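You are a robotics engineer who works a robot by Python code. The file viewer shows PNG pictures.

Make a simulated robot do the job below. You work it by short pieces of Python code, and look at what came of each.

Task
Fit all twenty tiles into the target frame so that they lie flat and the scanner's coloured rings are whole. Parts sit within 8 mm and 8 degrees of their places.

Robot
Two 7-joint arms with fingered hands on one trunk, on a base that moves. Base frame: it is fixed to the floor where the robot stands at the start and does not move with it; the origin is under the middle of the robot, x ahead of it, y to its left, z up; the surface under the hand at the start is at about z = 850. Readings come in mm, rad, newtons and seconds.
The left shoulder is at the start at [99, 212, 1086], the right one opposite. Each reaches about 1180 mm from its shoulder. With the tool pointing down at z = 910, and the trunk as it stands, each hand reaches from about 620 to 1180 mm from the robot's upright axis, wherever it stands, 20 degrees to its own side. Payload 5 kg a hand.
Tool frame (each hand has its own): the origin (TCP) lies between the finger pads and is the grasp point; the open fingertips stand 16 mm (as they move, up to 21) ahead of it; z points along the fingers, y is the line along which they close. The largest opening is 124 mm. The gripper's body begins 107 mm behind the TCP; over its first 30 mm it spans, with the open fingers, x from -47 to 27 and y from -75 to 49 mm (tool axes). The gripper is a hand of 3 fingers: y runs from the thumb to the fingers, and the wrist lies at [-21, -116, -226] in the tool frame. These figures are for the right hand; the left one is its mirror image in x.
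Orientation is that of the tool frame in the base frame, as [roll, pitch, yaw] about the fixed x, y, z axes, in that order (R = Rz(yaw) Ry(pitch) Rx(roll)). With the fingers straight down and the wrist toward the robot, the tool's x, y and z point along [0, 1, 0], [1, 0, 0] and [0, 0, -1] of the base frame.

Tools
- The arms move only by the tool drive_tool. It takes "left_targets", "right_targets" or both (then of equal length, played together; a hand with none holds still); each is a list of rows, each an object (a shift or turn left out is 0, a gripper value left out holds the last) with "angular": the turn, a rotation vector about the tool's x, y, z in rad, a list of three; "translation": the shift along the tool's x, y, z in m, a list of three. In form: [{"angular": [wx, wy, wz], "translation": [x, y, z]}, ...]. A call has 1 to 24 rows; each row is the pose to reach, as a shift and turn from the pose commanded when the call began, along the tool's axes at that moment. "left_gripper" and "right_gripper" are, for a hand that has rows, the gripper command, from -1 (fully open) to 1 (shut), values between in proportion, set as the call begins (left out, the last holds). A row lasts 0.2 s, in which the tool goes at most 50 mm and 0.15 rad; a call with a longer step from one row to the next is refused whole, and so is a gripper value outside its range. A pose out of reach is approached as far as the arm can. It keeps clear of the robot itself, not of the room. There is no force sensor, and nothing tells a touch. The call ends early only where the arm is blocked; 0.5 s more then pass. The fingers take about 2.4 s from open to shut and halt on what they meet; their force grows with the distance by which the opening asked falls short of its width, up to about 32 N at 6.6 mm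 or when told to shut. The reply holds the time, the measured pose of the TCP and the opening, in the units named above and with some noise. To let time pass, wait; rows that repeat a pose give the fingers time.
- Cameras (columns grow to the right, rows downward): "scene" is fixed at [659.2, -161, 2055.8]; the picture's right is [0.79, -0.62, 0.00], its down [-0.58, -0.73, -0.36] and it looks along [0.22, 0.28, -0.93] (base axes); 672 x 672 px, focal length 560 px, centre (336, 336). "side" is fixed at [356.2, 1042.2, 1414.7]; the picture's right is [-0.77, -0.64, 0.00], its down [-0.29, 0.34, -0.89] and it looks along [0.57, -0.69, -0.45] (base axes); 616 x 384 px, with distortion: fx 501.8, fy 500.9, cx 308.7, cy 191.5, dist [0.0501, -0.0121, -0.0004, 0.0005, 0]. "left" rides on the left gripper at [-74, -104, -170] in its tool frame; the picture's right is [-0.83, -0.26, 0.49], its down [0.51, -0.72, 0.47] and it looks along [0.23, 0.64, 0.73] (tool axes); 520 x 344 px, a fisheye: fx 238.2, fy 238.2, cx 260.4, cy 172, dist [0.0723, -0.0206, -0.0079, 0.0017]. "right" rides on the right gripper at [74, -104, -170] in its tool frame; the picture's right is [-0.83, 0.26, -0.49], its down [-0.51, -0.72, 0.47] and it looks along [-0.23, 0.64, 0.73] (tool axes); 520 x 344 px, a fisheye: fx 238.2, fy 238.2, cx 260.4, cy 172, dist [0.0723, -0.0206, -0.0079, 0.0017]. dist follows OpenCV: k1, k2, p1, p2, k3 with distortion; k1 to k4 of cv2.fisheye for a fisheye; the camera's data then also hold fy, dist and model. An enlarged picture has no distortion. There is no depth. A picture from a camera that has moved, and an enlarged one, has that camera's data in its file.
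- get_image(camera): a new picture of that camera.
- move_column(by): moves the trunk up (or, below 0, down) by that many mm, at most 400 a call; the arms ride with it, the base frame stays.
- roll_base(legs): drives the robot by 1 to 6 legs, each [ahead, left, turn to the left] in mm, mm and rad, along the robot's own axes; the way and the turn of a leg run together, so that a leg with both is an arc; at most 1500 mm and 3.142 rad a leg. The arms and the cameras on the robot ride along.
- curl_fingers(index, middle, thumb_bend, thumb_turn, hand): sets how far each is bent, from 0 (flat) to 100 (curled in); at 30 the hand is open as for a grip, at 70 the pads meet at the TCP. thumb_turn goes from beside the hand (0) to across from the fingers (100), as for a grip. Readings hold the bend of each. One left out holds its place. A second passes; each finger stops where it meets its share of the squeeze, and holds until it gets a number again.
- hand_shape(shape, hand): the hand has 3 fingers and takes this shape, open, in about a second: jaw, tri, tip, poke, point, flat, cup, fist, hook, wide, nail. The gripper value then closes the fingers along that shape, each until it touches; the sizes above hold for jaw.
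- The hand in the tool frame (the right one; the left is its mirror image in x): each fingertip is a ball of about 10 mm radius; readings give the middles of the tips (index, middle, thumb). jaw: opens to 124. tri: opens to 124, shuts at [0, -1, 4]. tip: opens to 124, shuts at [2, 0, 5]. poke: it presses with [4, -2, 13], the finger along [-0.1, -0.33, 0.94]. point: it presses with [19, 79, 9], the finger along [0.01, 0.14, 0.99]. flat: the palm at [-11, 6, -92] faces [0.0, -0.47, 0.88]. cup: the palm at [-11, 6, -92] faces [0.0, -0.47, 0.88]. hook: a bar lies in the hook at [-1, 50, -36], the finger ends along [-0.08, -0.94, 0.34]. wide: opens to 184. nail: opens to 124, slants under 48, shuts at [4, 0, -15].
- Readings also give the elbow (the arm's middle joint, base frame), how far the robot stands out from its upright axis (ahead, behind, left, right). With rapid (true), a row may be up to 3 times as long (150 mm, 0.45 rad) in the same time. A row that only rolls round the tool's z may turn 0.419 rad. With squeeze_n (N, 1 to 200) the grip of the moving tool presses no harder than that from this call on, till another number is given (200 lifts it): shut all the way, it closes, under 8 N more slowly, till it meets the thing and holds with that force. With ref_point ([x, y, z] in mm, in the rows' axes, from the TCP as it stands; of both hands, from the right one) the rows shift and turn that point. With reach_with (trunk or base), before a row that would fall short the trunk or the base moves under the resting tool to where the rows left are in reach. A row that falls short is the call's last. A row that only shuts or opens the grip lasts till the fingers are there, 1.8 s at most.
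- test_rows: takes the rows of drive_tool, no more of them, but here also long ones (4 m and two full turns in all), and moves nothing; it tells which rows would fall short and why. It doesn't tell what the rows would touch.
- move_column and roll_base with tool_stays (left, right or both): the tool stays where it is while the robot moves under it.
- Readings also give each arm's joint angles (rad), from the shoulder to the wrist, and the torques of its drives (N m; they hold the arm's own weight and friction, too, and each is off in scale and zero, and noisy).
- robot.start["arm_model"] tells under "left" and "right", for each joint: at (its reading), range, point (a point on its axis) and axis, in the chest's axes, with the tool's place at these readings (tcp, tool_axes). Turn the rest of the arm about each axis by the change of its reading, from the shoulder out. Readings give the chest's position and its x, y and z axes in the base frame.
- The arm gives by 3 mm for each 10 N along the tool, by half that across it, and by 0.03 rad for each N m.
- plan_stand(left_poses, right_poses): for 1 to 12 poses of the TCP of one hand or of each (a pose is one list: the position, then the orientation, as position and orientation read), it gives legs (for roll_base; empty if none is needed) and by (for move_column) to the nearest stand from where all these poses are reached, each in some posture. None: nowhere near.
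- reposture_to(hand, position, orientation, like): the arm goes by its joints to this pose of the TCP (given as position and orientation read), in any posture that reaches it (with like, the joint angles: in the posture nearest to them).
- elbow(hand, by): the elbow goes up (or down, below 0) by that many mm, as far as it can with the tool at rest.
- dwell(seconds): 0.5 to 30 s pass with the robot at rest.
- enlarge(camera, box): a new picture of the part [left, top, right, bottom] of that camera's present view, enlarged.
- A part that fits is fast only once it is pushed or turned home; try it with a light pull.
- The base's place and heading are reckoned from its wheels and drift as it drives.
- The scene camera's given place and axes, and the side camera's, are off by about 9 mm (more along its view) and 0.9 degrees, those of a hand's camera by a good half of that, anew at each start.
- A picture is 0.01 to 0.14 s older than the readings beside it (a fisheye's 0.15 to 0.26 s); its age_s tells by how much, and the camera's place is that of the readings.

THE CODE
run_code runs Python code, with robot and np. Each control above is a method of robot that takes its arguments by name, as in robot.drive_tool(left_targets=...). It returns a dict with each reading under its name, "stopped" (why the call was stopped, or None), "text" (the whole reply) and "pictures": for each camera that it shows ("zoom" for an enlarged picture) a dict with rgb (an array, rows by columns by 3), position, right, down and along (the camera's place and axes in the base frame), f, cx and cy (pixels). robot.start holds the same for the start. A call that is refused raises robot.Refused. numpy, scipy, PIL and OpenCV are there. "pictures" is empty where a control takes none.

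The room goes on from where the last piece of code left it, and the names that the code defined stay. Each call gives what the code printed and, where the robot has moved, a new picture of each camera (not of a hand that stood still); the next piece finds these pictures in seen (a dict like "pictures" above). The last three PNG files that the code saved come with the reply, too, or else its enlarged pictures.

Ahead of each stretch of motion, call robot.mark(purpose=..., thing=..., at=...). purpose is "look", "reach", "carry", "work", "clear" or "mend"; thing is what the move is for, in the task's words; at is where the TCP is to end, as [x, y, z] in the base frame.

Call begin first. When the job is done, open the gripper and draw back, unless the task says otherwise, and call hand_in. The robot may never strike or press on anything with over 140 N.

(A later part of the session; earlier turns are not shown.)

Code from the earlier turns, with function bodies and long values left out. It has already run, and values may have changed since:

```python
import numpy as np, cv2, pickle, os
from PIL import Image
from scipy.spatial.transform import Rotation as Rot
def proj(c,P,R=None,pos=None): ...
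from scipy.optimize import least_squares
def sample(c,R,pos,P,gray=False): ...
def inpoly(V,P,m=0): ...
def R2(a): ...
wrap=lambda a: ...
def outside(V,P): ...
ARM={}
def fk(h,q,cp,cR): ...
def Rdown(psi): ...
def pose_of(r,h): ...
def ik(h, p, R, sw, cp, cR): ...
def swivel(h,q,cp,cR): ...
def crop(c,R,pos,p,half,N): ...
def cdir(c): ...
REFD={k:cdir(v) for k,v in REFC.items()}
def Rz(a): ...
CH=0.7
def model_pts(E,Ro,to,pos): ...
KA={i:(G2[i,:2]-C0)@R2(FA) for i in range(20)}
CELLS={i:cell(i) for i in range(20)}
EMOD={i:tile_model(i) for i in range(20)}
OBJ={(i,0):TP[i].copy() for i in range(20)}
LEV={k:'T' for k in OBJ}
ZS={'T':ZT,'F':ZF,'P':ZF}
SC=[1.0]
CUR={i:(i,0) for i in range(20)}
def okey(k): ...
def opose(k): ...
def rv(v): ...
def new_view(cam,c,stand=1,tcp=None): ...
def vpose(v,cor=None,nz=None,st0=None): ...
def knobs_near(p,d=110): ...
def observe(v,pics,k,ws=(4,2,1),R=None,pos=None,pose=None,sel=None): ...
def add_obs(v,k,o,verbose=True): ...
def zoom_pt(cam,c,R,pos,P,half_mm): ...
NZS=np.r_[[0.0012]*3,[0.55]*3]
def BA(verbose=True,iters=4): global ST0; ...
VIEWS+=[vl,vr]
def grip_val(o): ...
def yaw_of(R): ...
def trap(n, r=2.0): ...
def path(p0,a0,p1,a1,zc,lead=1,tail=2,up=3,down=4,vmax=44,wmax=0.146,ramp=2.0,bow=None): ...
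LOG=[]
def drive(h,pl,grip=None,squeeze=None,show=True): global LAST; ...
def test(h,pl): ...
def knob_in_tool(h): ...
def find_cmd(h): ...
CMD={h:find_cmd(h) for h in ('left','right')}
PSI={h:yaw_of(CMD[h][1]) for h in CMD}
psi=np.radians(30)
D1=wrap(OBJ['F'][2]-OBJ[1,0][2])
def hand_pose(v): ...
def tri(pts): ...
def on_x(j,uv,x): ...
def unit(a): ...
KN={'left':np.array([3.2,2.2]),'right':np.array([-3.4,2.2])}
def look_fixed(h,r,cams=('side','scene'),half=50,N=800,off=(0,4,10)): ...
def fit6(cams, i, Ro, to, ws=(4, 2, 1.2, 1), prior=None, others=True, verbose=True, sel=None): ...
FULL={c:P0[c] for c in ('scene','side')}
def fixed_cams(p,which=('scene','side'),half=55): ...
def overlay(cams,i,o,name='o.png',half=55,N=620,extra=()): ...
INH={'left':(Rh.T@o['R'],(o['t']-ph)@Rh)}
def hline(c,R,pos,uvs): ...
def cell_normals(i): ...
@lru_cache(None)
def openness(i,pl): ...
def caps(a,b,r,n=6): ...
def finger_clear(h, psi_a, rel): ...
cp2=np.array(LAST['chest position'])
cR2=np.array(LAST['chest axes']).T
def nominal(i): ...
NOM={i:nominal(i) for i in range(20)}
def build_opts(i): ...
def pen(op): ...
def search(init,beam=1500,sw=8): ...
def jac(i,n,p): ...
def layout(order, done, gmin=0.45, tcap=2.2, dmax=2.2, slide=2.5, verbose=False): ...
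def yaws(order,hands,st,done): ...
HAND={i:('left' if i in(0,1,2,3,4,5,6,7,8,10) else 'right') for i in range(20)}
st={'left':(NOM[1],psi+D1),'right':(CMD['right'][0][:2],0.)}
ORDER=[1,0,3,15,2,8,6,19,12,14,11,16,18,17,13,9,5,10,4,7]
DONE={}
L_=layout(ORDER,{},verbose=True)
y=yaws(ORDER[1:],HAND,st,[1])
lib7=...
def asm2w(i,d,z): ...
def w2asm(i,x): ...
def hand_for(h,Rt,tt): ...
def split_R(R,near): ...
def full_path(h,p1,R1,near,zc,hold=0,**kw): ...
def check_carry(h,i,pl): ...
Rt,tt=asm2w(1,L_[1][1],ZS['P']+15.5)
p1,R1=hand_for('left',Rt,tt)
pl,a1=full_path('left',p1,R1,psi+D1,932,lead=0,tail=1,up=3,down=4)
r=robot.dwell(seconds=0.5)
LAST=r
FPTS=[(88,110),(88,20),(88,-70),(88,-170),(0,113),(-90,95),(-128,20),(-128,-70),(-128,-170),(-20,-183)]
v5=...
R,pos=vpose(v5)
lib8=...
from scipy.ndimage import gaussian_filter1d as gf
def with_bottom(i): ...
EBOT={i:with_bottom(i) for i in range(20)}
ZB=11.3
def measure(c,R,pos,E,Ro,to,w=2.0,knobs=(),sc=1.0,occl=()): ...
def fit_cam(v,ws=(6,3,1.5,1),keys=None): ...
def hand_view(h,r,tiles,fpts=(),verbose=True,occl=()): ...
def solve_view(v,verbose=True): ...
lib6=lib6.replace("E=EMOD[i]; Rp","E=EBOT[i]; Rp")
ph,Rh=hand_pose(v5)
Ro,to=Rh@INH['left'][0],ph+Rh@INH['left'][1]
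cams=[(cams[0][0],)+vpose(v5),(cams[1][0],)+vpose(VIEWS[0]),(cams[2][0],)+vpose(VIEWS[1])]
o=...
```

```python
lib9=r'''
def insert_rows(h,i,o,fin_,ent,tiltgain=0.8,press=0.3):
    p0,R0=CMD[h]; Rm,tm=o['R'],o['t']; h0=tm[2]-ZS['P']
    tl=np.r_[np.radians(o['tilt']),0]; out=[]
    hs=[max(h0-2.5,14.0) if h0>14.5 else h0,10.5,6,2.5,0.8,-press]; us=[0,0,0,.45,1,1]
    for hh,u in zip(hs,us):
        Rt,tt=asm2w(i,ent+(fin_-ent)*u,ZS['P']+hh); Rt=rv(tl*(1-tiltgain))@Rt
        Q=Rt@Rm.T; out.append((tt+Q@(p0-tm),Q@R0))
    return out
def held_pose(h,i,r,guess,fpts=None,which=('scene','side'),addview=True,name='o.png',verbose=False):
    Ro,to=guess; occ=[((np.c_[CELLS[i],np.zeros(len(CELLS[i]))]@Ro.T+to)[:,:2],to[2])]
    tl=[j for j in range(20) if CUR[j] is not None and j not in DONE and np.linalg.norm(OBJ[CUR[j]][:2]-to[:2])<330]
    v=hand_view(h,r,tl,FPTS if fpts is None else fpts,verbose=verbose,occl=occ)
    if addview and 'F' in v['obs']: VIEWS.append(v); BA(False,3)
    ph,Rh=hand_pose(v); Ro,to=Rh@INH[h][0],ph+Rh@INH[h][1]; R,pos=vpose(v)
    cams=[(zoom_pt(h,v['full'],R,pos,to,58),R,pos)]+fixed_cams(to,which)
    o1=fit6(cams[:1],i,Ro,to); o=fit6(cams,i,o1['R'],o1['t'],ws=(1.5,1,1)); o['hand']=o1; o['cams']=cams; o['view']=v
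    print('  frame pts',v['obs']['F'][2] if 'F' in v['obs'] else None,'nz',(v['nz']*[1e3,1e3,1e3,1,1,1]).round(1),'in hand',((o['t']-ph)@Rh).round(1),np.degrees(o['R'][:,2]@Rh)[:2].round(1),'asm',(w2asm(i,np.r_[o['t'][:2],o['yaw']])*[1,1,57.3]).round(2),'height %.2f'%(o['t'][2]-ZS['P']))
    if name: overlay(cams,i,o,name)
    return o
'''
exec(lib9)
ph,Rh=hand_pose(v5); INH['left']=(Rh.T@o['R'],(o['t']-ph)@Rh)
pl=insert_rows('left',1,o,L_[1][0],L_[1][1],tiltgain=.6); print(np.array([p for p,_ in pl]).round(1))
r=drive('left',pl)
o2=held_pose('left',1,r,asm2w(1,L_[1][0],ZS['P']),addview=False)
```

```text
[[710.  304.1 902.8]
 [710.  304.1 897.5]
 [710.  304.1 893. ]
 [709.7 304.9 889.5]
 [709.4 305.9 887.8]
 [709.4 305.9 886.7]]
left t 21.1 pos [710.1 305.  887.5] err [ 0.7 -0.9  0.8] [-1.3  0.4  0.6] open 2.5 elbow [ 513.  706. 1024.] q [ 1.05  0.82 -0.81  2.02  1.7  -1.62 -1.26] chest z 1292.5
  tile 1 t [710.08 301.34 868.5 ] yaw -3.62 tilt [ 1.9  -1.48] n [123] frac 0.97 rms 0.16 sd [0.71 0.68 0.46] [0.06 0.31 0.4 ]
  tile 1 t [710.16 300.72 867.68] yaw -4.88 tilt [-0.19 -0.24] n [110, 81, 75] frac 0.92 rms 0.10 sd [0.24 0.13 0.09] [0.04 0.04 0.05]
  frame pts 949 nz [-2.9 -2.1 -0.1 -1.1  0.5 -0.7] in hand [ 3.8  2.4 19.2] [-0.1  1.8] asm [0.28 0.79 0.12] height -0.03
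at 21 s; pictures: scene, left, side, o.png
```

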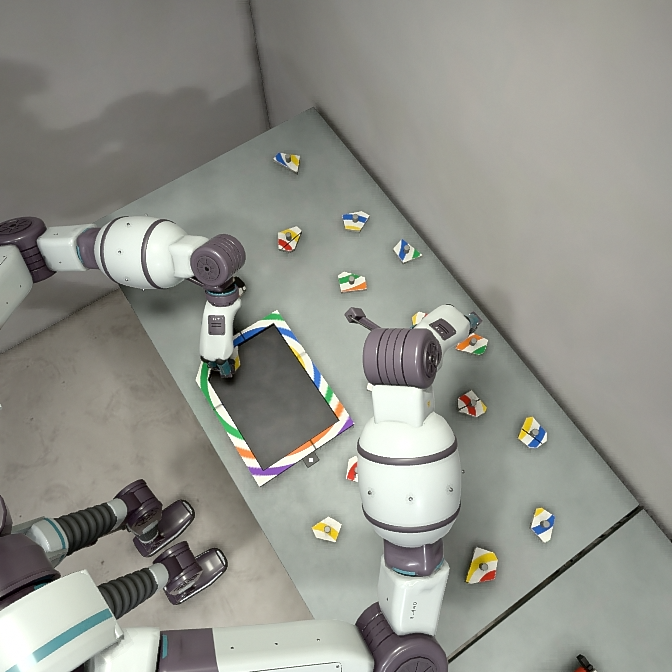

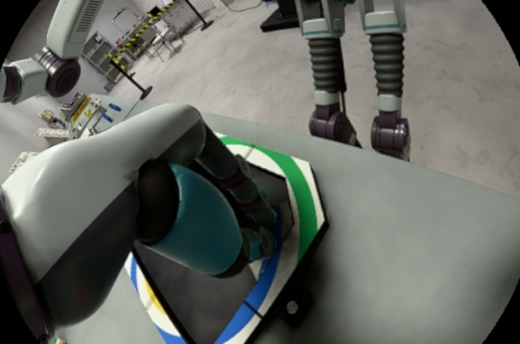

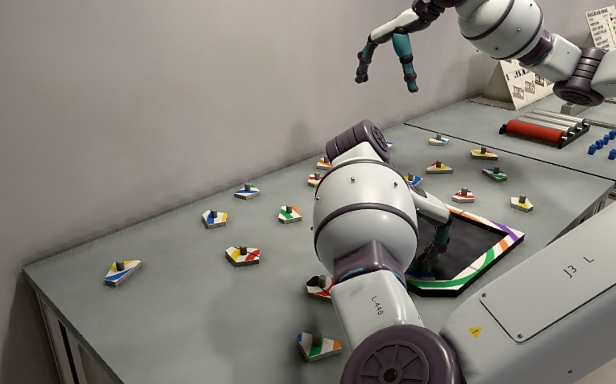

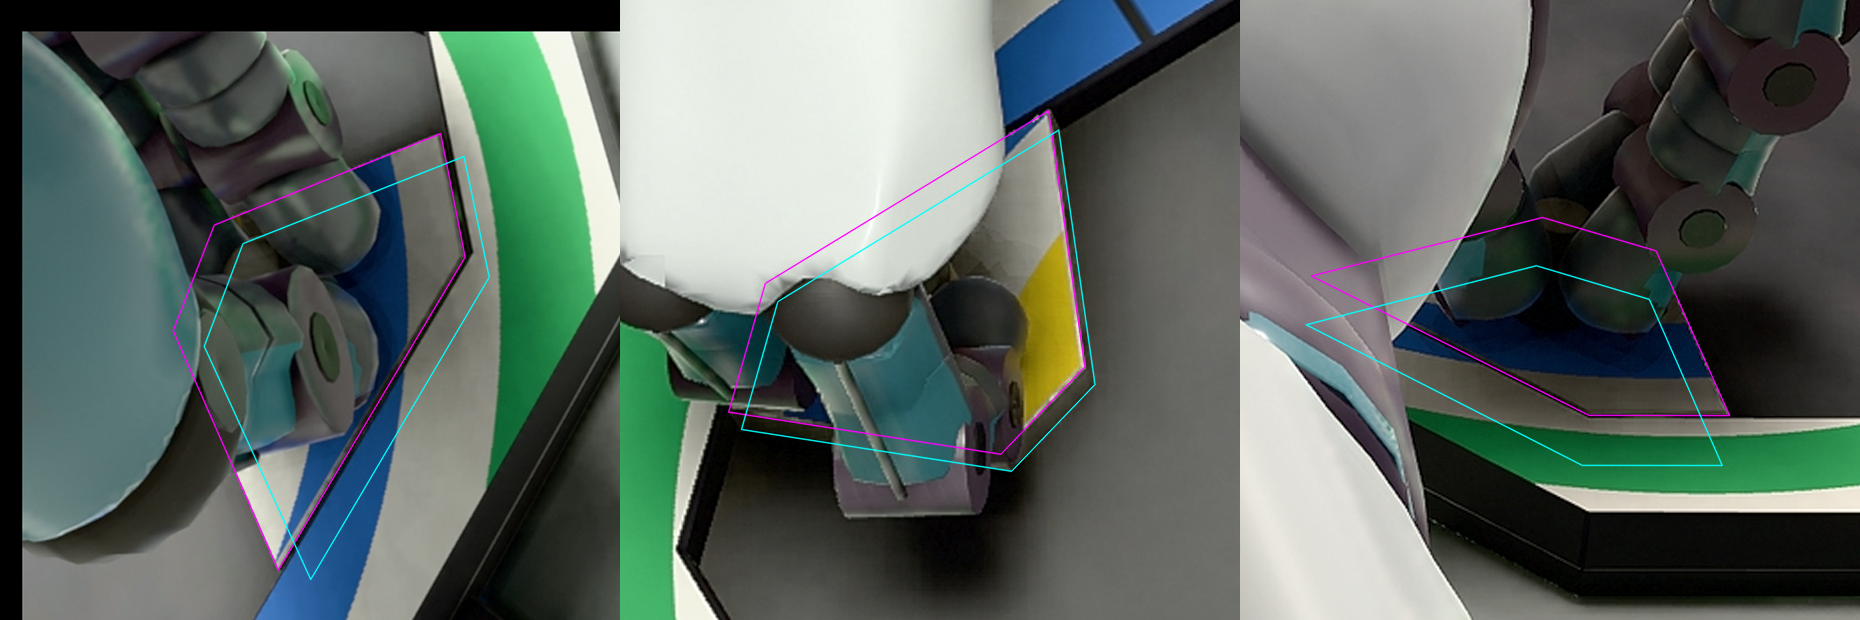

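```python
lib10=r'''
OPEN=18
def release(h,i,o):
    robot.mark(purpose='clear',thing='tile',at=CMD[h][0].round().tolist())
    drive(h,[CMD[h]],grip=grip_val(OPEN),show=False)
    k=(i,1); OBJ[k]=np.r_[o['t'][:2],o['yaw']]; LEV[k]='P'; CUR[i]=k; DONE[i]=w2asm(i,OBJ[k])
def plan_reach(h,i,deg,zc=938,dz=21.0,pitch=0,**kw):
    a=np.radians(deg); R=Rdown(a)@rv([np.radians(pitch),0,0]); k=np.r_[OBJ[CUR[i]][:2],ZS['T']]
    p=k+[0,0,14]-R@np.r_[KN[h],dz-14]-BIAS[h]
    kw={**dict(lead=2,tail=3,up=4,down=5),**kw}
    return full_path(h,p,R,a,zc,**kw)
def reach(h,i,deg,go=True,**kw):
    pl,a=plan_reach(h,i,deg,**kw); t=test(h,pl); print('reach',h,i,len(pl),'rows;',t)
    if not go: return pl
    assert t.startswith('every row')
    robot.mark(purpose='reach',thing='tile',at=pl[-1][0].round().tolist())
    r=drive(h,pl,grip=grip_val(OPEN)); PSI[h]=a; return r
def survey(ids=None,verbose=True):
    # placed tiles, from the scene camera
    R,pos=vpose(VIEWS[0])
    for i in (DONE if ids is None else ids):
        k=CUR[i]; z=zoom_pt('scene',FULL['scene'],R,pos,opose(k)[1],55); o=observe(VIEWS[0],[z],k,(2,1.2,1))
        ok=o is not None and o['frac']>.8 and o['sd']<.6 and o['N']>60
        if ok: OBJ[k]=o['pose']; DONE[i]=w2asm(i,OBJ[k])
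        if verbose: print('  placed',i,'-' if not ok else '%d %.2f moved %s asm %s'%(o['N'],o['rms'],o['d'].round(2),(DONE[i]*[1,1,57.3]).round(2)))
'''
exec(lib10); BIAS={'left':np.zeros(3),'right':np.zeros(3)}; KN={'left':np.array([3.4,2.6]),'right':np.array([-3.6,2.6])}
pl=reach('left',0,-20,go=False); print(np.array([np.r_[p,np.degrees(yaw_of(R))] for p,R in pl]).round())
release('left',1,o2)
r=reach('left',0,-20)
survey(); look_fixed('left',r)
```

```text
reach left 0 21 rows; every row is in reach
[[ 709.  306.  894. -129.]
 [ 709.  306.  912. -129.]
 [ 717.  312.  931. -127.]
 [ 740.  331.  938. -122.]
 [ 771.  355.  938. -114.]
 [ 802.  380.  938. -106.]
 [ 833.  405.  938.  -98.]
 [ 864.  429.  938.  -90.]
 [ 895.  454.  938.  -83.]
 [ 926.  479.  938.  -75.]
 [ 957.  503.  938.  -67.]
 [ 988.  528.  938.  -59.]
 [1019.  553.  938.  -51.]
 [1050.  577.  938.  -43.]
 [1080.  602.  938.  -36.]
 [1111.  627.  938.  -28.]
 [1135.  645.  933.  -22.]
 [1142.  651.  920.  -20.]
 [1142.  651.  901.  -20.]
 [1142.  651.  887.  -20.]
 [1142.  651.  883.  -20.]]
reach left 0 21 rows; every row is in reach
left t 27.2 pos [1142.2  652.1  882.2] err [-0.1  0.8 -0.5] [-2.6  1.6 -1.7] open 17.8 elbow [ 600.  680. 1091.] q [ 1.34  0.73 -0.64  0.97  1.18 -1.06 -0.41] chest z 1293.7
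  placed 1 278 0.09 moved [ 0.27  0.01 -0.04] asm [0.54 0.82 0.08]
at 27 s; pictures: scene, left, side, o.png
```

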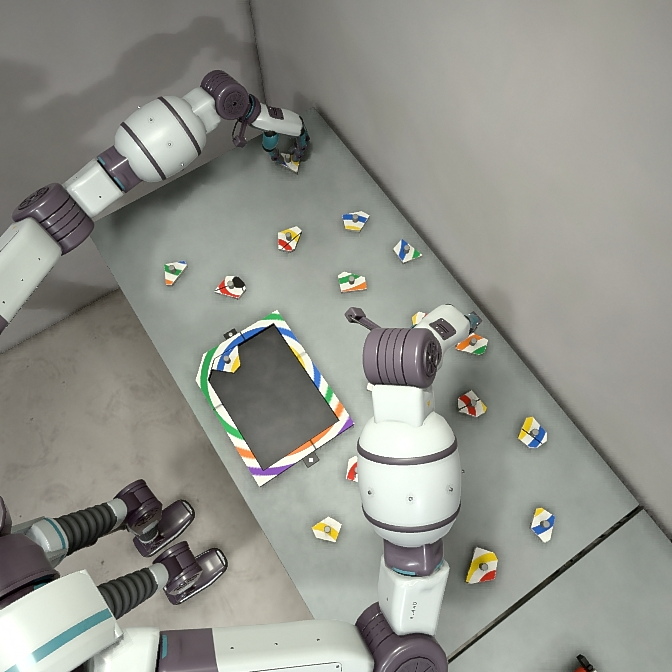

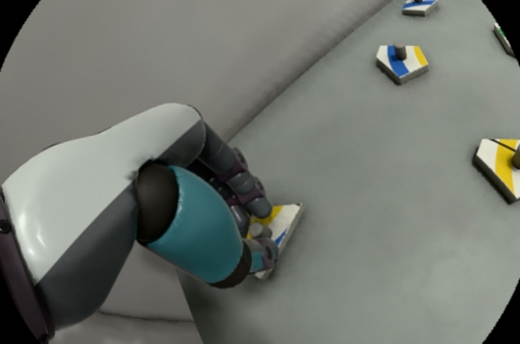

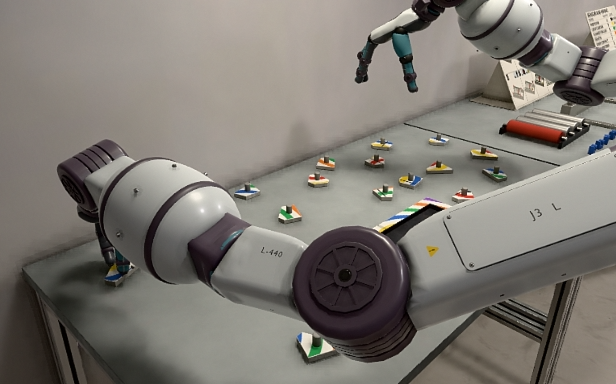

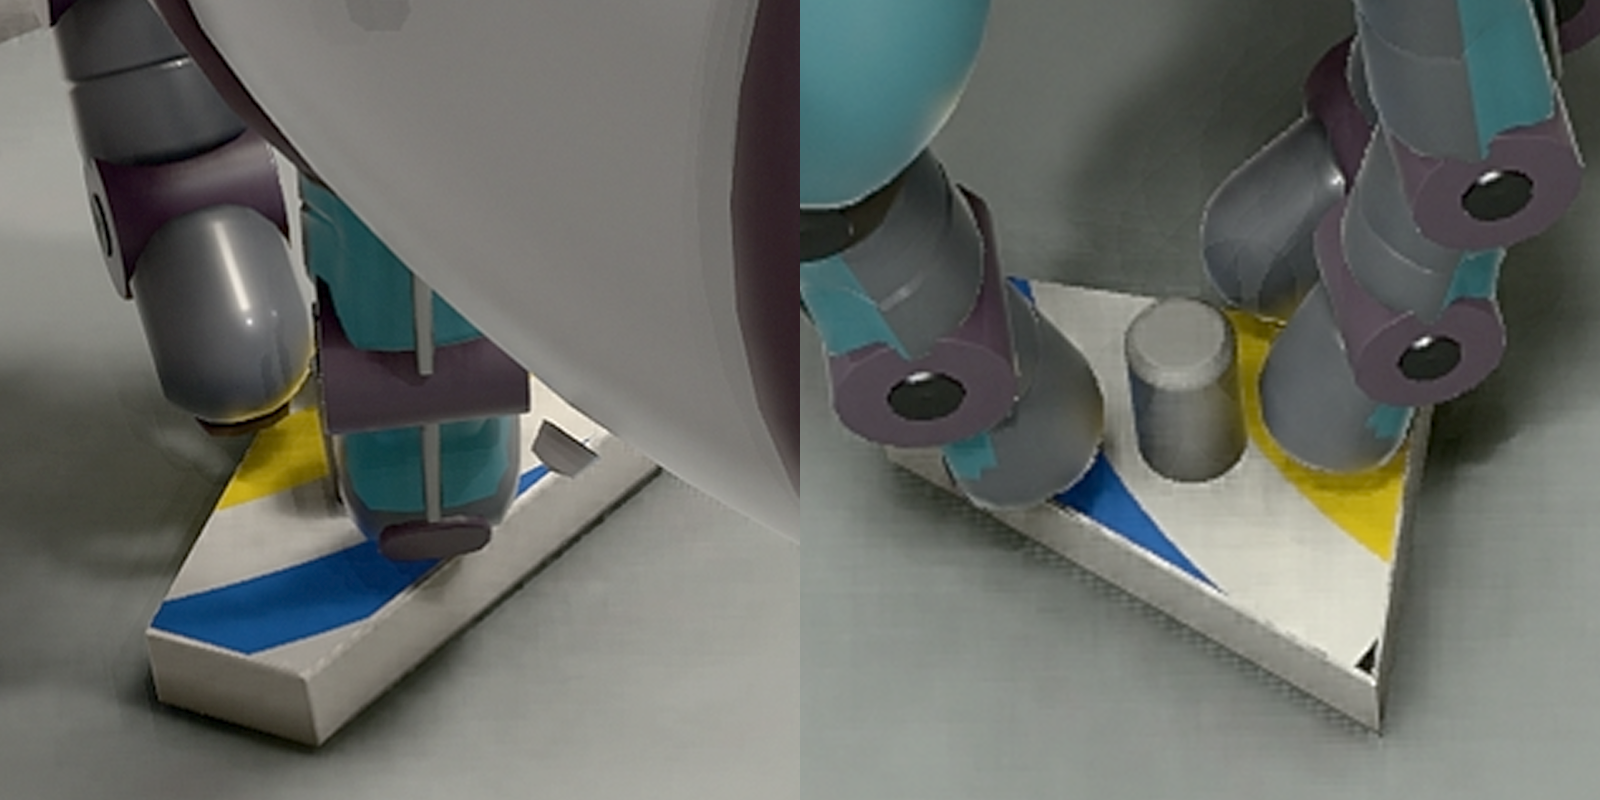

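```python
lib11=r'''
def grasp(h,i,squeeze=10):
    r=drive(h,[CMD[h]],grip=1.0,squeeze=squeeze); print('  tips',r[h+'_fingertips'])
    c=robot.get_image(camera=h)['pictures'][h]; v=new_view(h,c,1,np.array(r[h+'_position'],float)); R,pos=vpose(v); ph,Rh=pose_of(r,h)
    Ro,to=opose(CUR[i]); z=zoom_pt(h,c,R,pos,to,60); best=None
    g=ph+Rh@np.r_[KN[h],21.]
    for da in (0,.07,-.07):
        for t0 in (to,g):
            o=fit6([(z,R,pos)],i,Rz(da)@Ro,t0,prior=(Ro,g,np.r_[.04,.04,.2,3,3,2]),verbose=False)
            if o is not None and (best is None or o['n'][0]*o['frac']>best['n'][0]*best['frac']): best=o
    o=best; INH[h]=(Rh.T@o['R'],(o['t']-ph)@Rh); overlay([(z,R,pos)],i,o,'g.png',N=500)
    print('  in hand',INH[h][1].round(1),'tilt',np.degrees(INH[h][0][:2,2]).round(1),'turned %.1f'%np.degrees(wrap(o['yaw']-OBJ[CUR[i]][2])),'shift',(o['t']-to).round(1),'n',o['n'],'frac %.2f'%o['frac'])
    CUR[i]=None; return o
def plan_carry(h,i,deg,zc=936,hover=15.5,**kw):
    global L_
    L_=layout([j for j in ORDER if j not in DONE],DONE,verbose=True)
    p1,R1=hand_for(h,*asm2w(i,L_[i][1],ZS['P']+hover)); p1=p1-BIAS[h]
    for kw0 in (dict(lead=1,tail=1,up=3,down=4),dict(lead=0,tail=1,up=3,down=4,ramp=1.5,wmax=.149),dict(lead=0,tail=1,up=3,down=4,ramp=1.0,wmax=.149)):
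        pl,a1=full_path(h,p1,R1,np.radians(deg),zc,**{**kw0,**kw})
        if len(pl)<=24: break
    t=test(h,pl); cl=check_carry(h,i,pl); print('carry',h,i,len(pl),'rows to %.0f deg; clear %.1f;'%(np.degrees(a1),cl),t,'final',(L_[i][0]*[1,1,57.3]).round(2),'entry',L_[i][1][:2].round(2))
    return pl,a1,cl>4 and t.startswith('every row')
def carry(h,i,deg,**kw):
    pl,a1,ok=plan_carry(h,i,deg,**kw); assert ok
    robot.mark(purpose='carry',thing='tile',at=(pl[-1][0]-[0,0,15.5]).round().tolist())
    drive(h,pl); PSI[h]=a1
    return hover_look(h,i)
def hover_look(h,i,dwell=True):
    global LAST
    if dwell: LAST=robot.dwell(seconds=0.5)
    r=LAST; ph,Rh=pose_of(r,h)
    o=held_pose(h,i,r,(Rh@INH[h][0],ph+Rh@INH[h][1])); ph,Rh=hand_pose(o['view']); INH[h]=(Rh.T@o['R'],(o['t']-ph)@Rh)
    return o
'''
exec(lib11)
g=grasp('left',0); pl,a1,ok=plan_carry('left',0,-133)
```

```text
left t 28.3 pos [1142.1  652.   882.3] err [-0.2  0.7 -0.4] [-0.7  0.9 -1.7] open 4.1 elbow [ 600.  680. 1091.] q [ 1.34  0.73 -0.64  0.97  1.18 -1.06 -0.41] chest z 1293.7
  tips [[-8.9, 8.6, 5.2], [15.2, 9.9, 4.3], [-0.5, -14.4, 3.3]]
  in hand [ 4.   0.4 21.9] tilt [-2.7 -1.4] turned 1.1 shift [-2.   1.9 -1.3] n [157] frac 0.98
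0:2.2 3:2.1 15:1.3 2:2.2 8:2.2 6:2.2 19:2.2 12:1.9 14:1.9 11:2.2 16:2.2 18:2.2 17:2.2 13:2.2 9:1.6 5:1.6 10:1.9 4:1.6 7:1.8
carry left 0 18 rows to -134 deg; clear 20.8; every row is in reach final [0.58 0.67 0.03] entry [-1.17 -1.08]
at 28 s; pictures: scene, left, side, g.png
```

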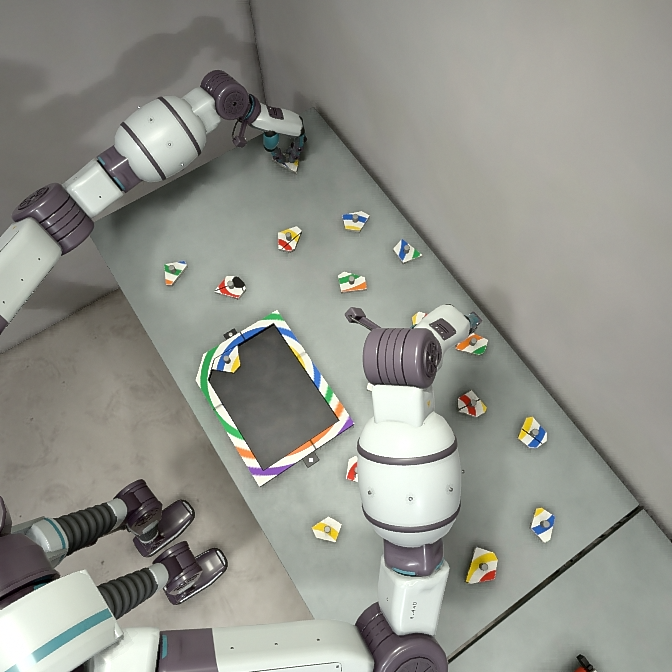

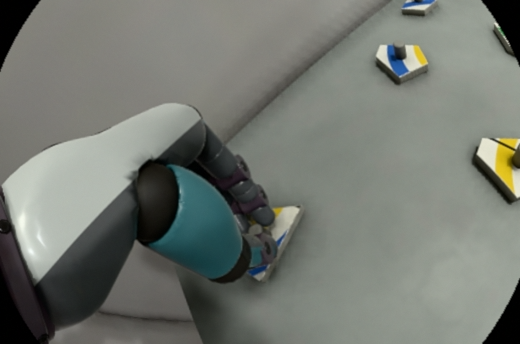

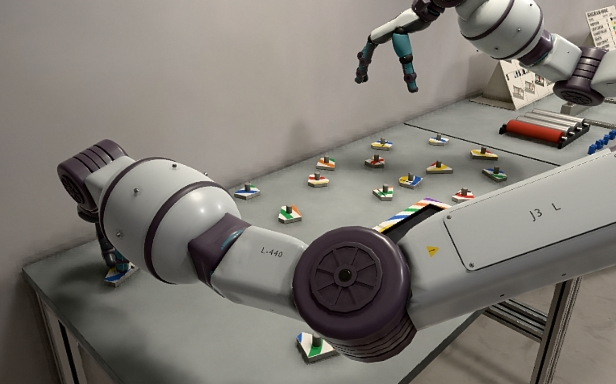

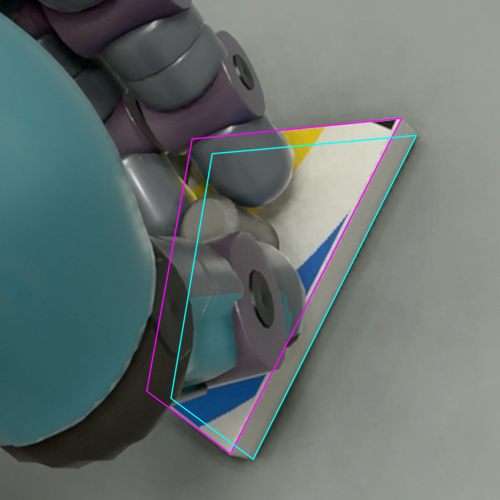

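```python
o=carry('left',0,-133)
```

```text
0:2.2 3:2.1 15:1.3 2:2.2 8:2.2 6:2.2 19:2.2 12:1.9 14:1.9 11:2.2 16:2.2 18:2.2 17:2.2 13:2.2 9:1.6 5:1.6 10:1.9 4:1.6 7:1.8
carry left 0 18 rows to -134 deg; clear 20.8; every row is in reach final [0.58 0.67 0.03] entry [-1.17 -1.08]
left t 32.3 pos [801.5 296.2 905.1] err [-1.2  0.5 -0.2] [ 0.9 -0.9 -2.2] open 2.8 elbow [ 585.  653. 1036.] q [ 1.22  0.67 -0.86  1.77  1.67 -1.79 -1.34] chest z 1293.5
Traceback (most recent call last):
  File "code57", line 2, in <module>
    o=carry('left',0,-133)
TypeError: 'NoneType' object is not subscriptable
at 33 s; pictures: scene, left, side, 324_zoom.png, 325_zoom.png, 326_zoom.png
```

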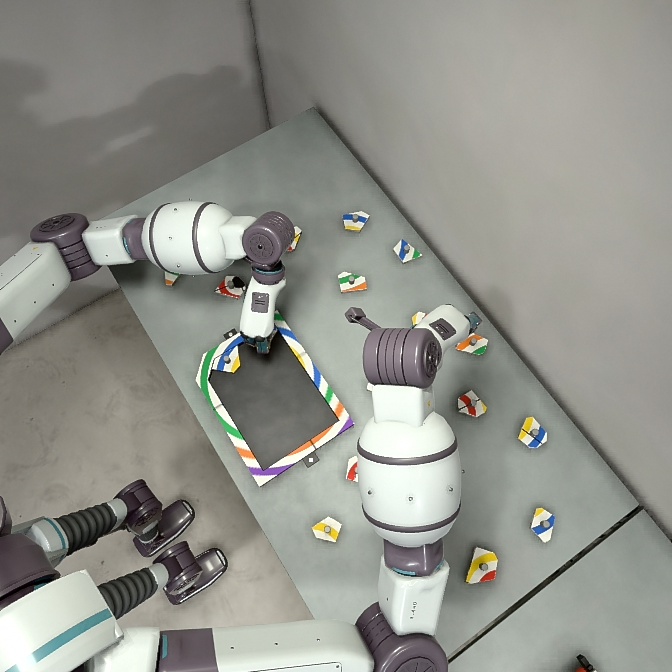

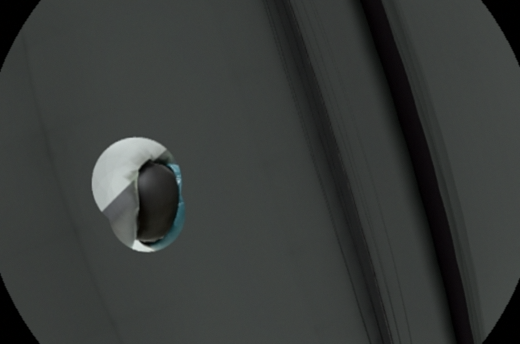

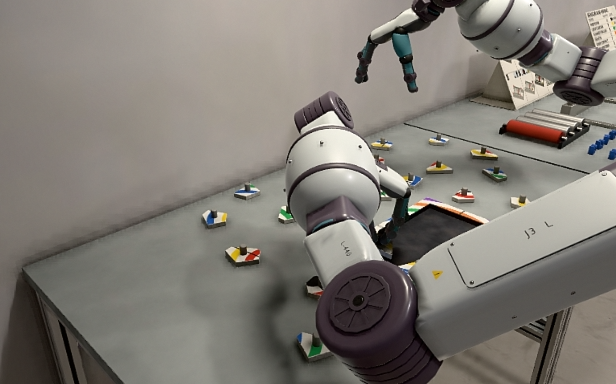

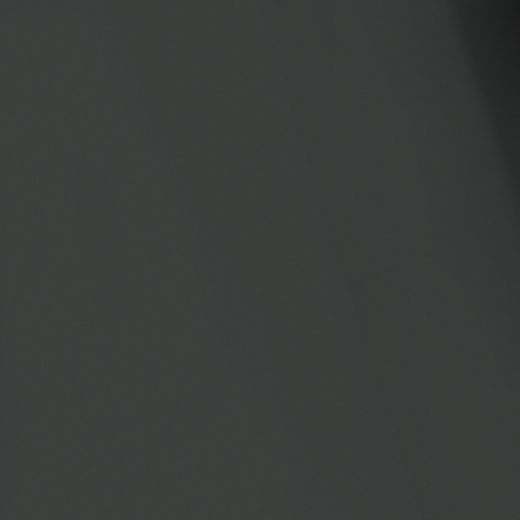

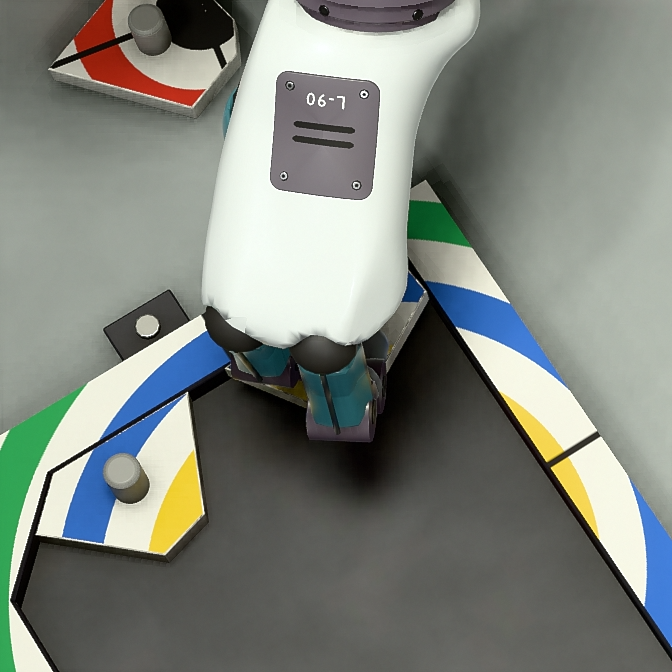

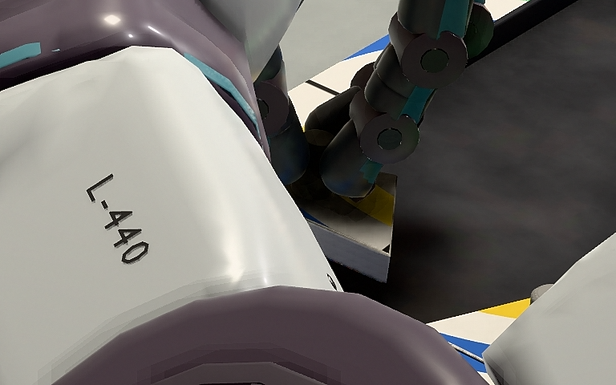

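```python
r=LAST; ph,Rh=pose_of(r,'left'); Ro,to=Rh@INH['left'][0],ph+Rh@INH['left'][1]; print(to,len(VIEWS))
cams=fixed_cams(to)
for da in (-.04,0,.04):
    for dz in (0,2):
        o=fit6(cams,0,Rz(da)@Ro,to+[0,0,dz],prior=(Ro,to,np.r_[.04,.04,.1,3,3,2]))
overlay(cams,0,o,N=800); print(w2asm(0,np.r_[o['t'][:2],o['yaw']])*[1,1,57.3],o['t'][2]-ZS['P'])
def cam_clear(h,q):
    p,R,pts,axs=fk(h,q,cp2,cR2); c=p+R@np.array([74 if h=='right' else -74,-104,-170]); W=pts[5]; u=unit(pts[4]-W); d=c-W; a=d@u
    return a,np.linalg.norm(d-a*u)
for h_,c_,rr in LOG[-12:]: print(np.round(rr[h_+'_joint angles'],2)[4:],np.round(cam_clear(h_,np.array(rr[h_+'_joint angles']))),np.degrees(swivel(h_,np.array(rr[h_+'_joint angles']),cp2,cR2)).round())
```

```text
[803.90110124 294.10263625 883.32826135] 10
  tile 0 t [804.73 292.39 883.54] yaw -1.03 tilt [1.49 0.  ] n [45, 30] frac 0.85 rms 0.19 sd [0.44 0.3  0.24] [0.07 0.07 0.13]
  tile 0 t [804.86 292.31 883.18] yaw -0.23 tilt [0.98 0.43] n [35, 32] frac 0.80 rms 0.14 sd [0.61 0.32 0.25] [0.08 0.08 0.15]
  tile 0 t [804.81 292.37 883.4 ] yaw -0.36 tilt [4.47 0.1 ] n [48, 44] frac 0.98 rms 0.16 sd [0.69 0.36 0.26] [0.08 0.09 0.26]
  tile 0 t [804.77 292.3  883.87] yaw -0.68 tilt [2.95 0.26] n [45, 43] frac 0.95 rms 0.17 sd [0.59 0.33 0.23] [0.08 0.07 0.14]
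  tile 0 t [804.78 292.3  883.78] yaw -0.62 tilt [3.32 0.11] n [48, 45] frac 0.97 rms 0.17 sd [0.43 0.29 0.22] [0.08 0.07 0.11]
  tile 0 t [804.76 292.29 883.84] yaw -0.69 tilt [3.23 0.12] n [47, 44] frac 0.95 rms 0.18 sd [0.59 0.33 0.23] [0.08 0.07 0.13]
[-1.21452067 -2.48573908  4.31471805] 16.128562894336596
[ 0.6  -1.37  0.97] [-74.  83.] -23.0
[ 0.57 -1.34  0.98] [-76.  81.] -23.0
[ 0.57 -1.34  0.98] [-76.  81.] -23.0
[ 0.6  -1.38  0.97] [-74.  83.] -24.0
[ 1.72 -1.63 -1.25] [101.  46.] -28.0
[ 1.7  -1.62 -1.26] [101.  47.] -28.0
[ 1.7  -1.62 -1.26] [101.  47.] -28.0
[ 1.18 -1.06 -0.41] [ 27. 107.] -35.0
[ 1.18 -1.06 -0.41] [ 27. 107.] -35.0
[ 1.67 -1.79 -1.34] [107.  29.] -31.0
at 33 s; pictures: o.png
```

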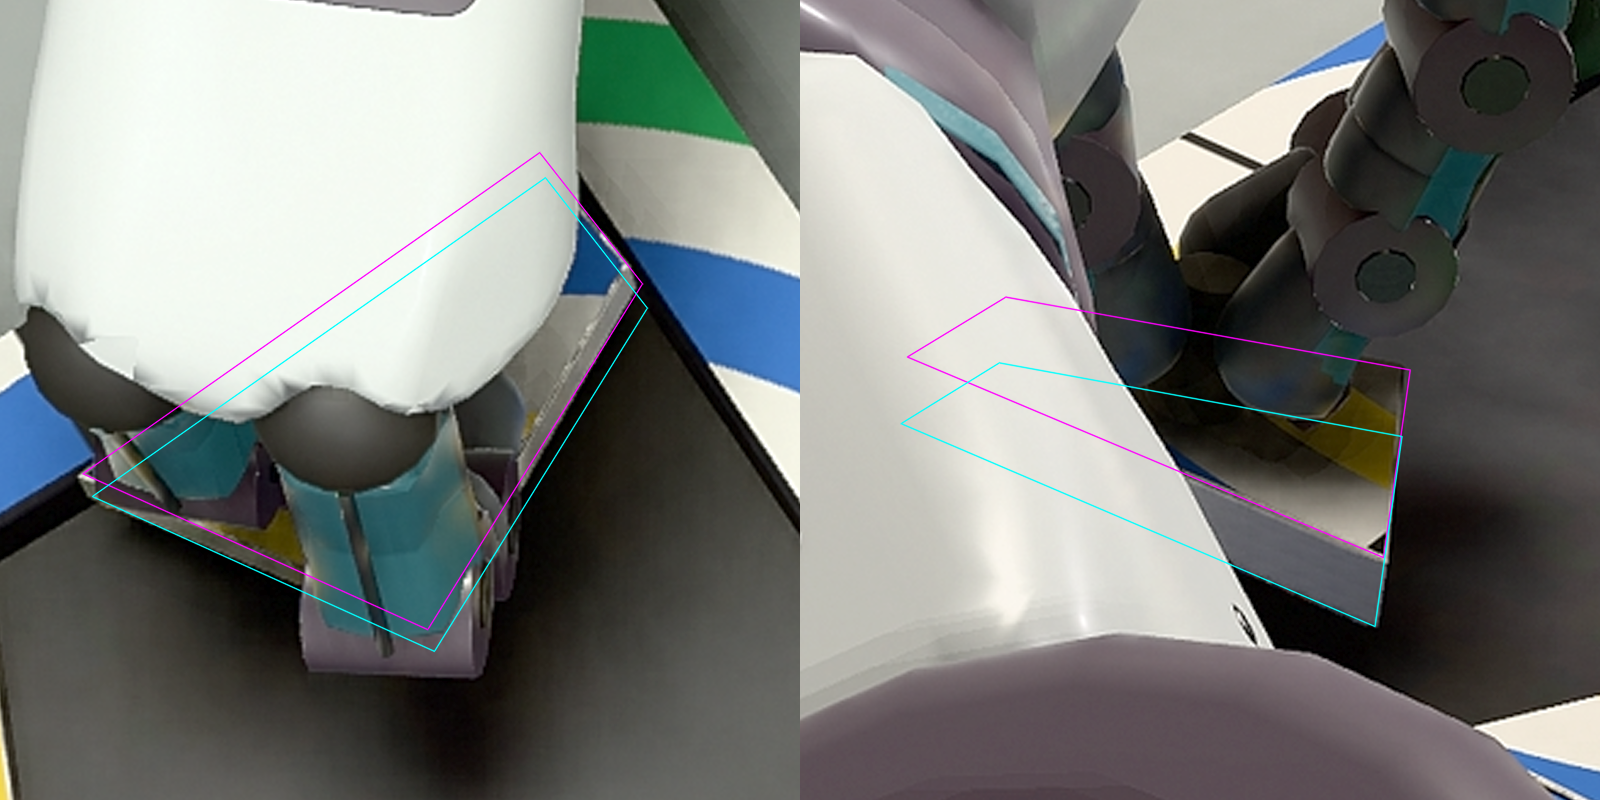

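```python
def arm_at(h,p,R,swd):
    q,E,ok=ik(h,np.asarray(p)[None],R[None],np.radians([swd]),cp2,cR2); return q[0],E[0],ok[0]
for swd in (-31,-20,-10,0,10):
    q,E,ok=arm_at('left',*CMD['left'],swd); print(swd,E.round(),q.round(2),np.round(cam_clear('left',q)))
for i,h,a,b,cl in y[2][1:]:
    s=''
    for p,ang in ((np.r_[OBJ[i,0][:2],883],a),(np.r_[NOM[i],900],b)):
        for swd in (-30,-10):
            q,E,ok=arm_at(h,p,Rdown(ang),swd); rg=ARM[h]['rng']; s+=' | %4.0f %4.0f m%.2f E%.0f'%(*cam_clear(h,q),np.minimum(q-rg[:,0],rg[:,1]-q).min(),E[2])
    print(i,h[0],'%4.0f %4.0f'%(np.degrees(a),np.degrees(b)),s)
```

```text
-31 [ 589.  651. 1035.] [ 1.23  0.67 -0.87  1.77  1.68 -1.78 -1.33] [107.  30.]
-20 [ 603.  678. 1091.] [ 1.38  0.75 -1.1   1.77  1.79 -1.63 -1.36] [101.  46.]
-10 [ 617.  692. 1146.] [ 1.55  0.79 -1.33  1.77  1.89 -1.5  -1.4 ] [94. 59.]
0 [ 631.  697. 1202.] [ 1.74  0.81 -1.58  1.77  2.01 -1.37 -1.45] [85. 71.]
10 [ 645.  691. 1258.] [ 1.93  0.79 -1.83  1.77  2.13 -1.24 -1.52] [75. 82.]
3 l -130  -51  |   93   61 m0.11 E1105 |   86   70 m0.28 E1162 |   -5  111 m0.22 E1003 |  -35  105 m0.22 E1126
15 r  100  -39  |  101   46 m0.38 E1056 |   87   68 m0.61 E1144 |  -50   99 m-0.18 E1024 |  -58   95 m-0.01 E1137
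2 l  -10  101  |  -31  106 m0.94 E1078 |  -49  100 m1.06 E1152 |   41  103 m-0.51 E1007 |   40  104 m-0.20 E1128
8 l   30   39  |  -90   65 m0.43 E1084 | -100   48 m0.52 E1154 |  -44  102 m-0.24 E999 |  -51   98 m-0.07 E1123
6 l   30 -140  |  -76   81 m0.27 E998 |  -94   58 m0.27 E1119 |  104   38 m0.30 E1035 |   90   65 m0.57 E1141
19 r  100  -24  |  102   43 m0.21 E1069 |   92   62 m0.43 E1149 |  -65   90 m-0.02 E1011 |  -78   79 m0.13 E1131
12 r  -10  -20  |  -71   85 m0.51 E1012 |  -93   60 m0.51 E1126 |  -47  100 m-0.21 E1000 |  -55   96 m-0.05 E1123
14 r  -60   36  |  -51   99 m-0.18 E999 |  -58   95 m-0.02 E1119 |  -58   95 m0.18 E1001 |  -85   71 m0.18 E1124
11 r  110   28  |   96   56 m0.31 E1126 |   89   67 m0.44 E1169 |  -61   93 m0.19 E1002 |  -87   68 m0.19 E1125
16 r   70 -100  |   65   90 m0.22 E996 |   38  104 m0.22 E1117 |   44  102 m-0.47 E1020 |   41  103 m-0.18 E1135
18 r  -10  105  |  -50   99 m0.26 E998 |  -78   79 m0.26 E1118 |   61   93 m0.26 E1005 |   34  105 m0.26 E1127
17 r   90   65  |   94   59 m0.30 E1139 |   88   68 m0.41 E1174 |    0  111 m0.17 E1001 |  -31  106 m0.17 E1124
13 r   60   43  |   78   79 m0.72 E1126 |   68   88 m0.72 E1169 |  -33  106 m0.21 E1002 |  -63   91 m0.21 E1125
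9 r  -30  120  |  -86   71 m0.59 E1080 |  -98   52 m0.70 E1153 |   88   67 m0.31 E1008 |   67   88 m0.31 E1129
5 l -110  -76  |  106   33 m0.22 E1025 |   93   61 m0.50 E1132 |   -1  111 m0.29 E1007 |  -31  106 m0.29 E1128
10 l  -20  -85  |  -67   88 m0.63 E1030 |  -89   67 m0.76 E1134 |   18  109 m0.42 E1015 |  -10  110 m0.42 E1132
4 l   20    7  |  -81   75 m0.67 E1098 |  -93   61 m0.73 E1159 |  -73   83 m0.14 E1012 |  -89   66 m0.29 E1131
7 l  -40  -13  |   -1  111 m0.91 E1050 |  -23  108 m0.99 E1142 |  -74   82 m0.34 E1011 |  -95   57 m0.36 E1130
at 33 s; pictures: none, as the robot has not moved
```

```python
robot.mark(purpose='look',thing='tile',at=CMD['left'][0].round().tolist())
r=robot.elbow(hand='left',by=110); LAST=r
print(r['left_position'],r['left_elbow'],r['left_joint angles'],r['stopped'],r['left_opening'])
o=hover_look('left',0)
```

```text
[801.6, 295.7, 905.2] [613.5, 690.1, 1139.8] [1.529, 0.789, -1.297, 1.773, 1.878, -1.518, -1.395] None 2.5
BA rms 0.147 Z {'T': np.float64(861.71), 'F': np.float64(867.69), 'P': np.float64(867.69)} sdZ 0.88 sc 1.0029 F [761.08 216.17] -4.99 [0.37 0.37]
  tile 0 t [804.45 292.95 883.96] yaw -1.72 tilt [ 4.09 -0.64] n [145] frac 0.94 rms 0.13 sd [0.35 0.7  0.35] [0.06 0.16 0.32]
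  tile 0 t [804.34 293.5  885.03] yaw -1.22 tilt [ 4.54 -1.68] n [146, 64, 3] frac 0.94 rms 0.15 sd [0.29 0.18 0.1 ] [0.04 0.04 0.08]
  frame pts 971 nz [-0.1 -1.3  0.8 -0.2 -0.2  0.5] in hand [ 4.8  0.4 20.6] [-0.6  3. ] asm [-1.85 -1.36  3.78] height 17.34
at 35 s; pictures: scene, side, o.png
```

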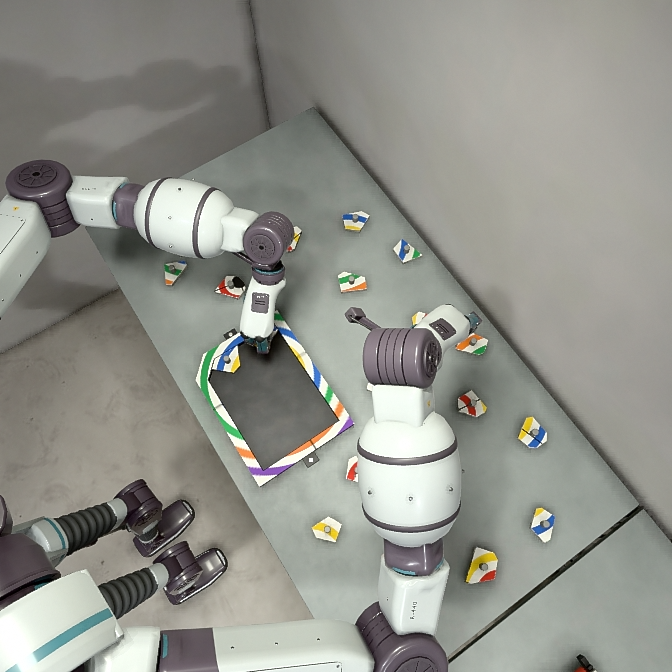

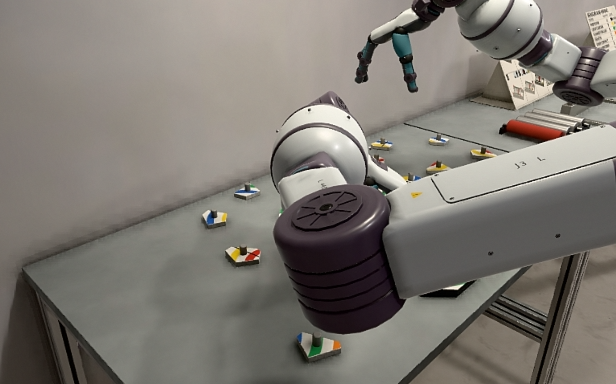

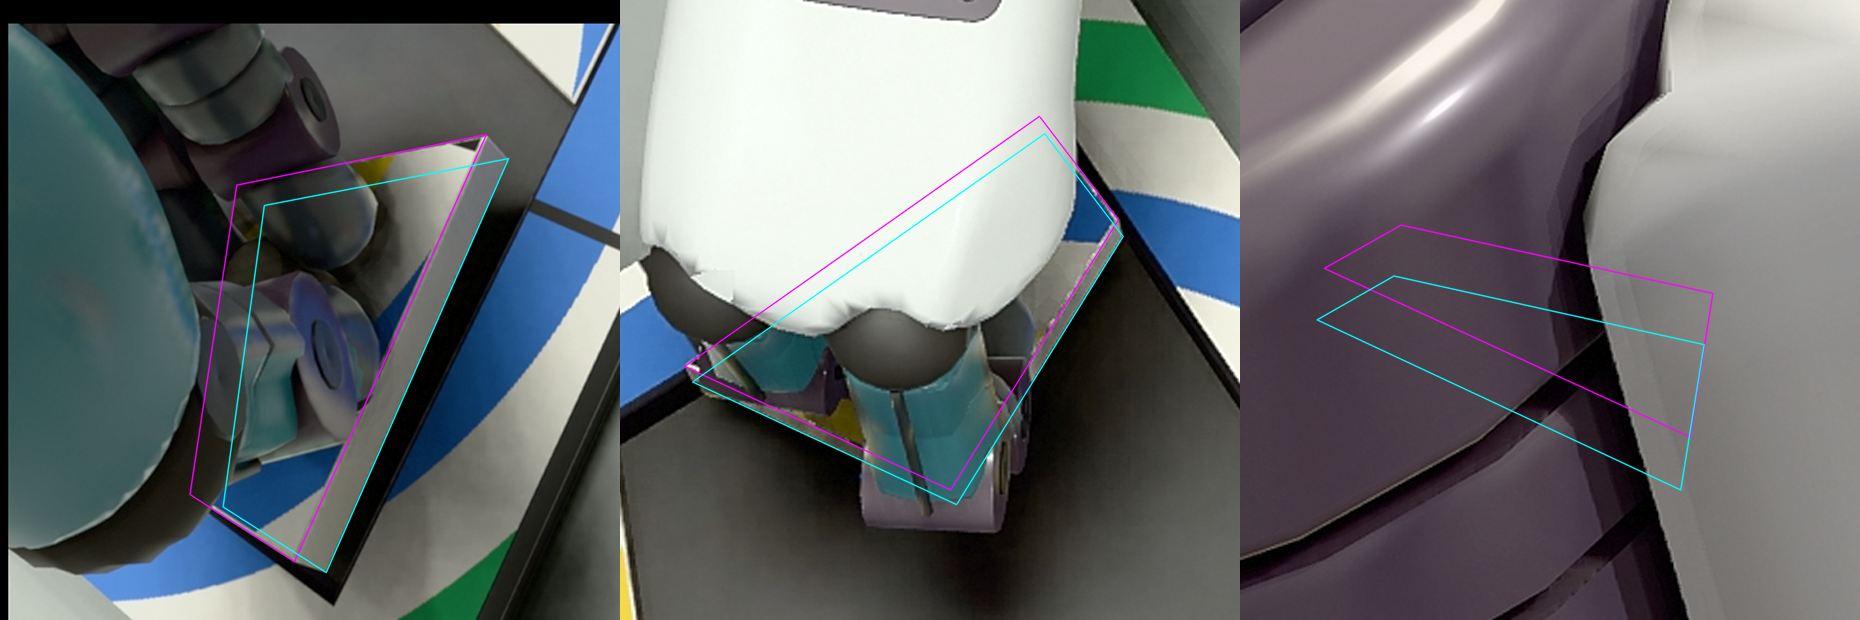

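```python
def inspect(cams,i,o,N=950,half=52,w=1.0,name='o.png'):
    ims=[]
    for c,R,pos in cams:
        E=EBOT[i]; idx,n,off,XL=measure(c,R,pos,E,o['R'],o['t'],w,[(o['t'],o['R'][:,2])],SC[0])
        im,M=crop(c,R,pos,o['t'],half,N); im=(255*(im/255.)**.65).astype(np.uint8)
        X=(XL*SC[0]+np.c_[E[idx,2:4]*off[:,None],0*off])@o['R'].T+o['t']
        for p,ty in zip(np.c_[proj(c,X,R,pos)-.5,np.ones(len(X))]@M.T,E[idx,4]): cv2.circle(im,(int(round(p[0])),int(round(p[1]))),2,(255,0,255) if ty==0 else (0,255,255) if ty==9 else (255,0,0) if ty>10 else (0,255,0),-1)
        ims.append(im); s=''
        for e in np.unique(E[idx,5]):
            for nm,m in (('w',E[idx,4]==0),('b',E[idx,4]==9),('c',E[idx,4]>10),('r',(E[idx,4]>0)&(E[idx,4]<9))):
                m=m&(E[idx,5]==e)
                if m.sum(): s+=' e%d%s n%d %.2f±%.2f'%(e,nm,m.sum(),np.median(off[m]),off[m].std())
        print(s)
    Image.fromarray(np.hstack(ims)).save(name)
inspect(o['cams'][:2],0,o); inspect(o['cams'][:1],0,o['hand'],name='o2.png',N=300)
```

```text
e-1r n23 0.14±0.20 e0w n6 -0.02±0.01 e0c n8 -0.06±0.01 e1w n20 -0.31±0.19 e1b n62 -0.07±0.02 e1c n15 0.31±0.06 e2w n9 -0.23±0.05 e2c n6 -0.14±0.05 e3w n6 -0.33±0.45
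 e-1r n5 0.11±0.05 e0c n9 -0.11±0.06 e1w n2 0.17±0.13 e2w n1 -0.84±0.00 e2b n12 -0.07±0.21 e2c n10 0.06±0.27 e3w n6 0.10±0.22 e3b n22 -0.07±0.03 e3c n3 -0.03±0.02
 e-1r n22 0.02±0.16 e0w n6 0.00±0.01 e0c n8 0.01±0.02 e1w n20 -0.34±0.23 e1b n62 -0.00±0.03 e1c n16 0.25±0.07 e2w n9 0.01±0.03 e2c n6 0.02±0.07 e3w n6 -0.15±0.56
at 35 s; pictures: o.png, o2.png
```

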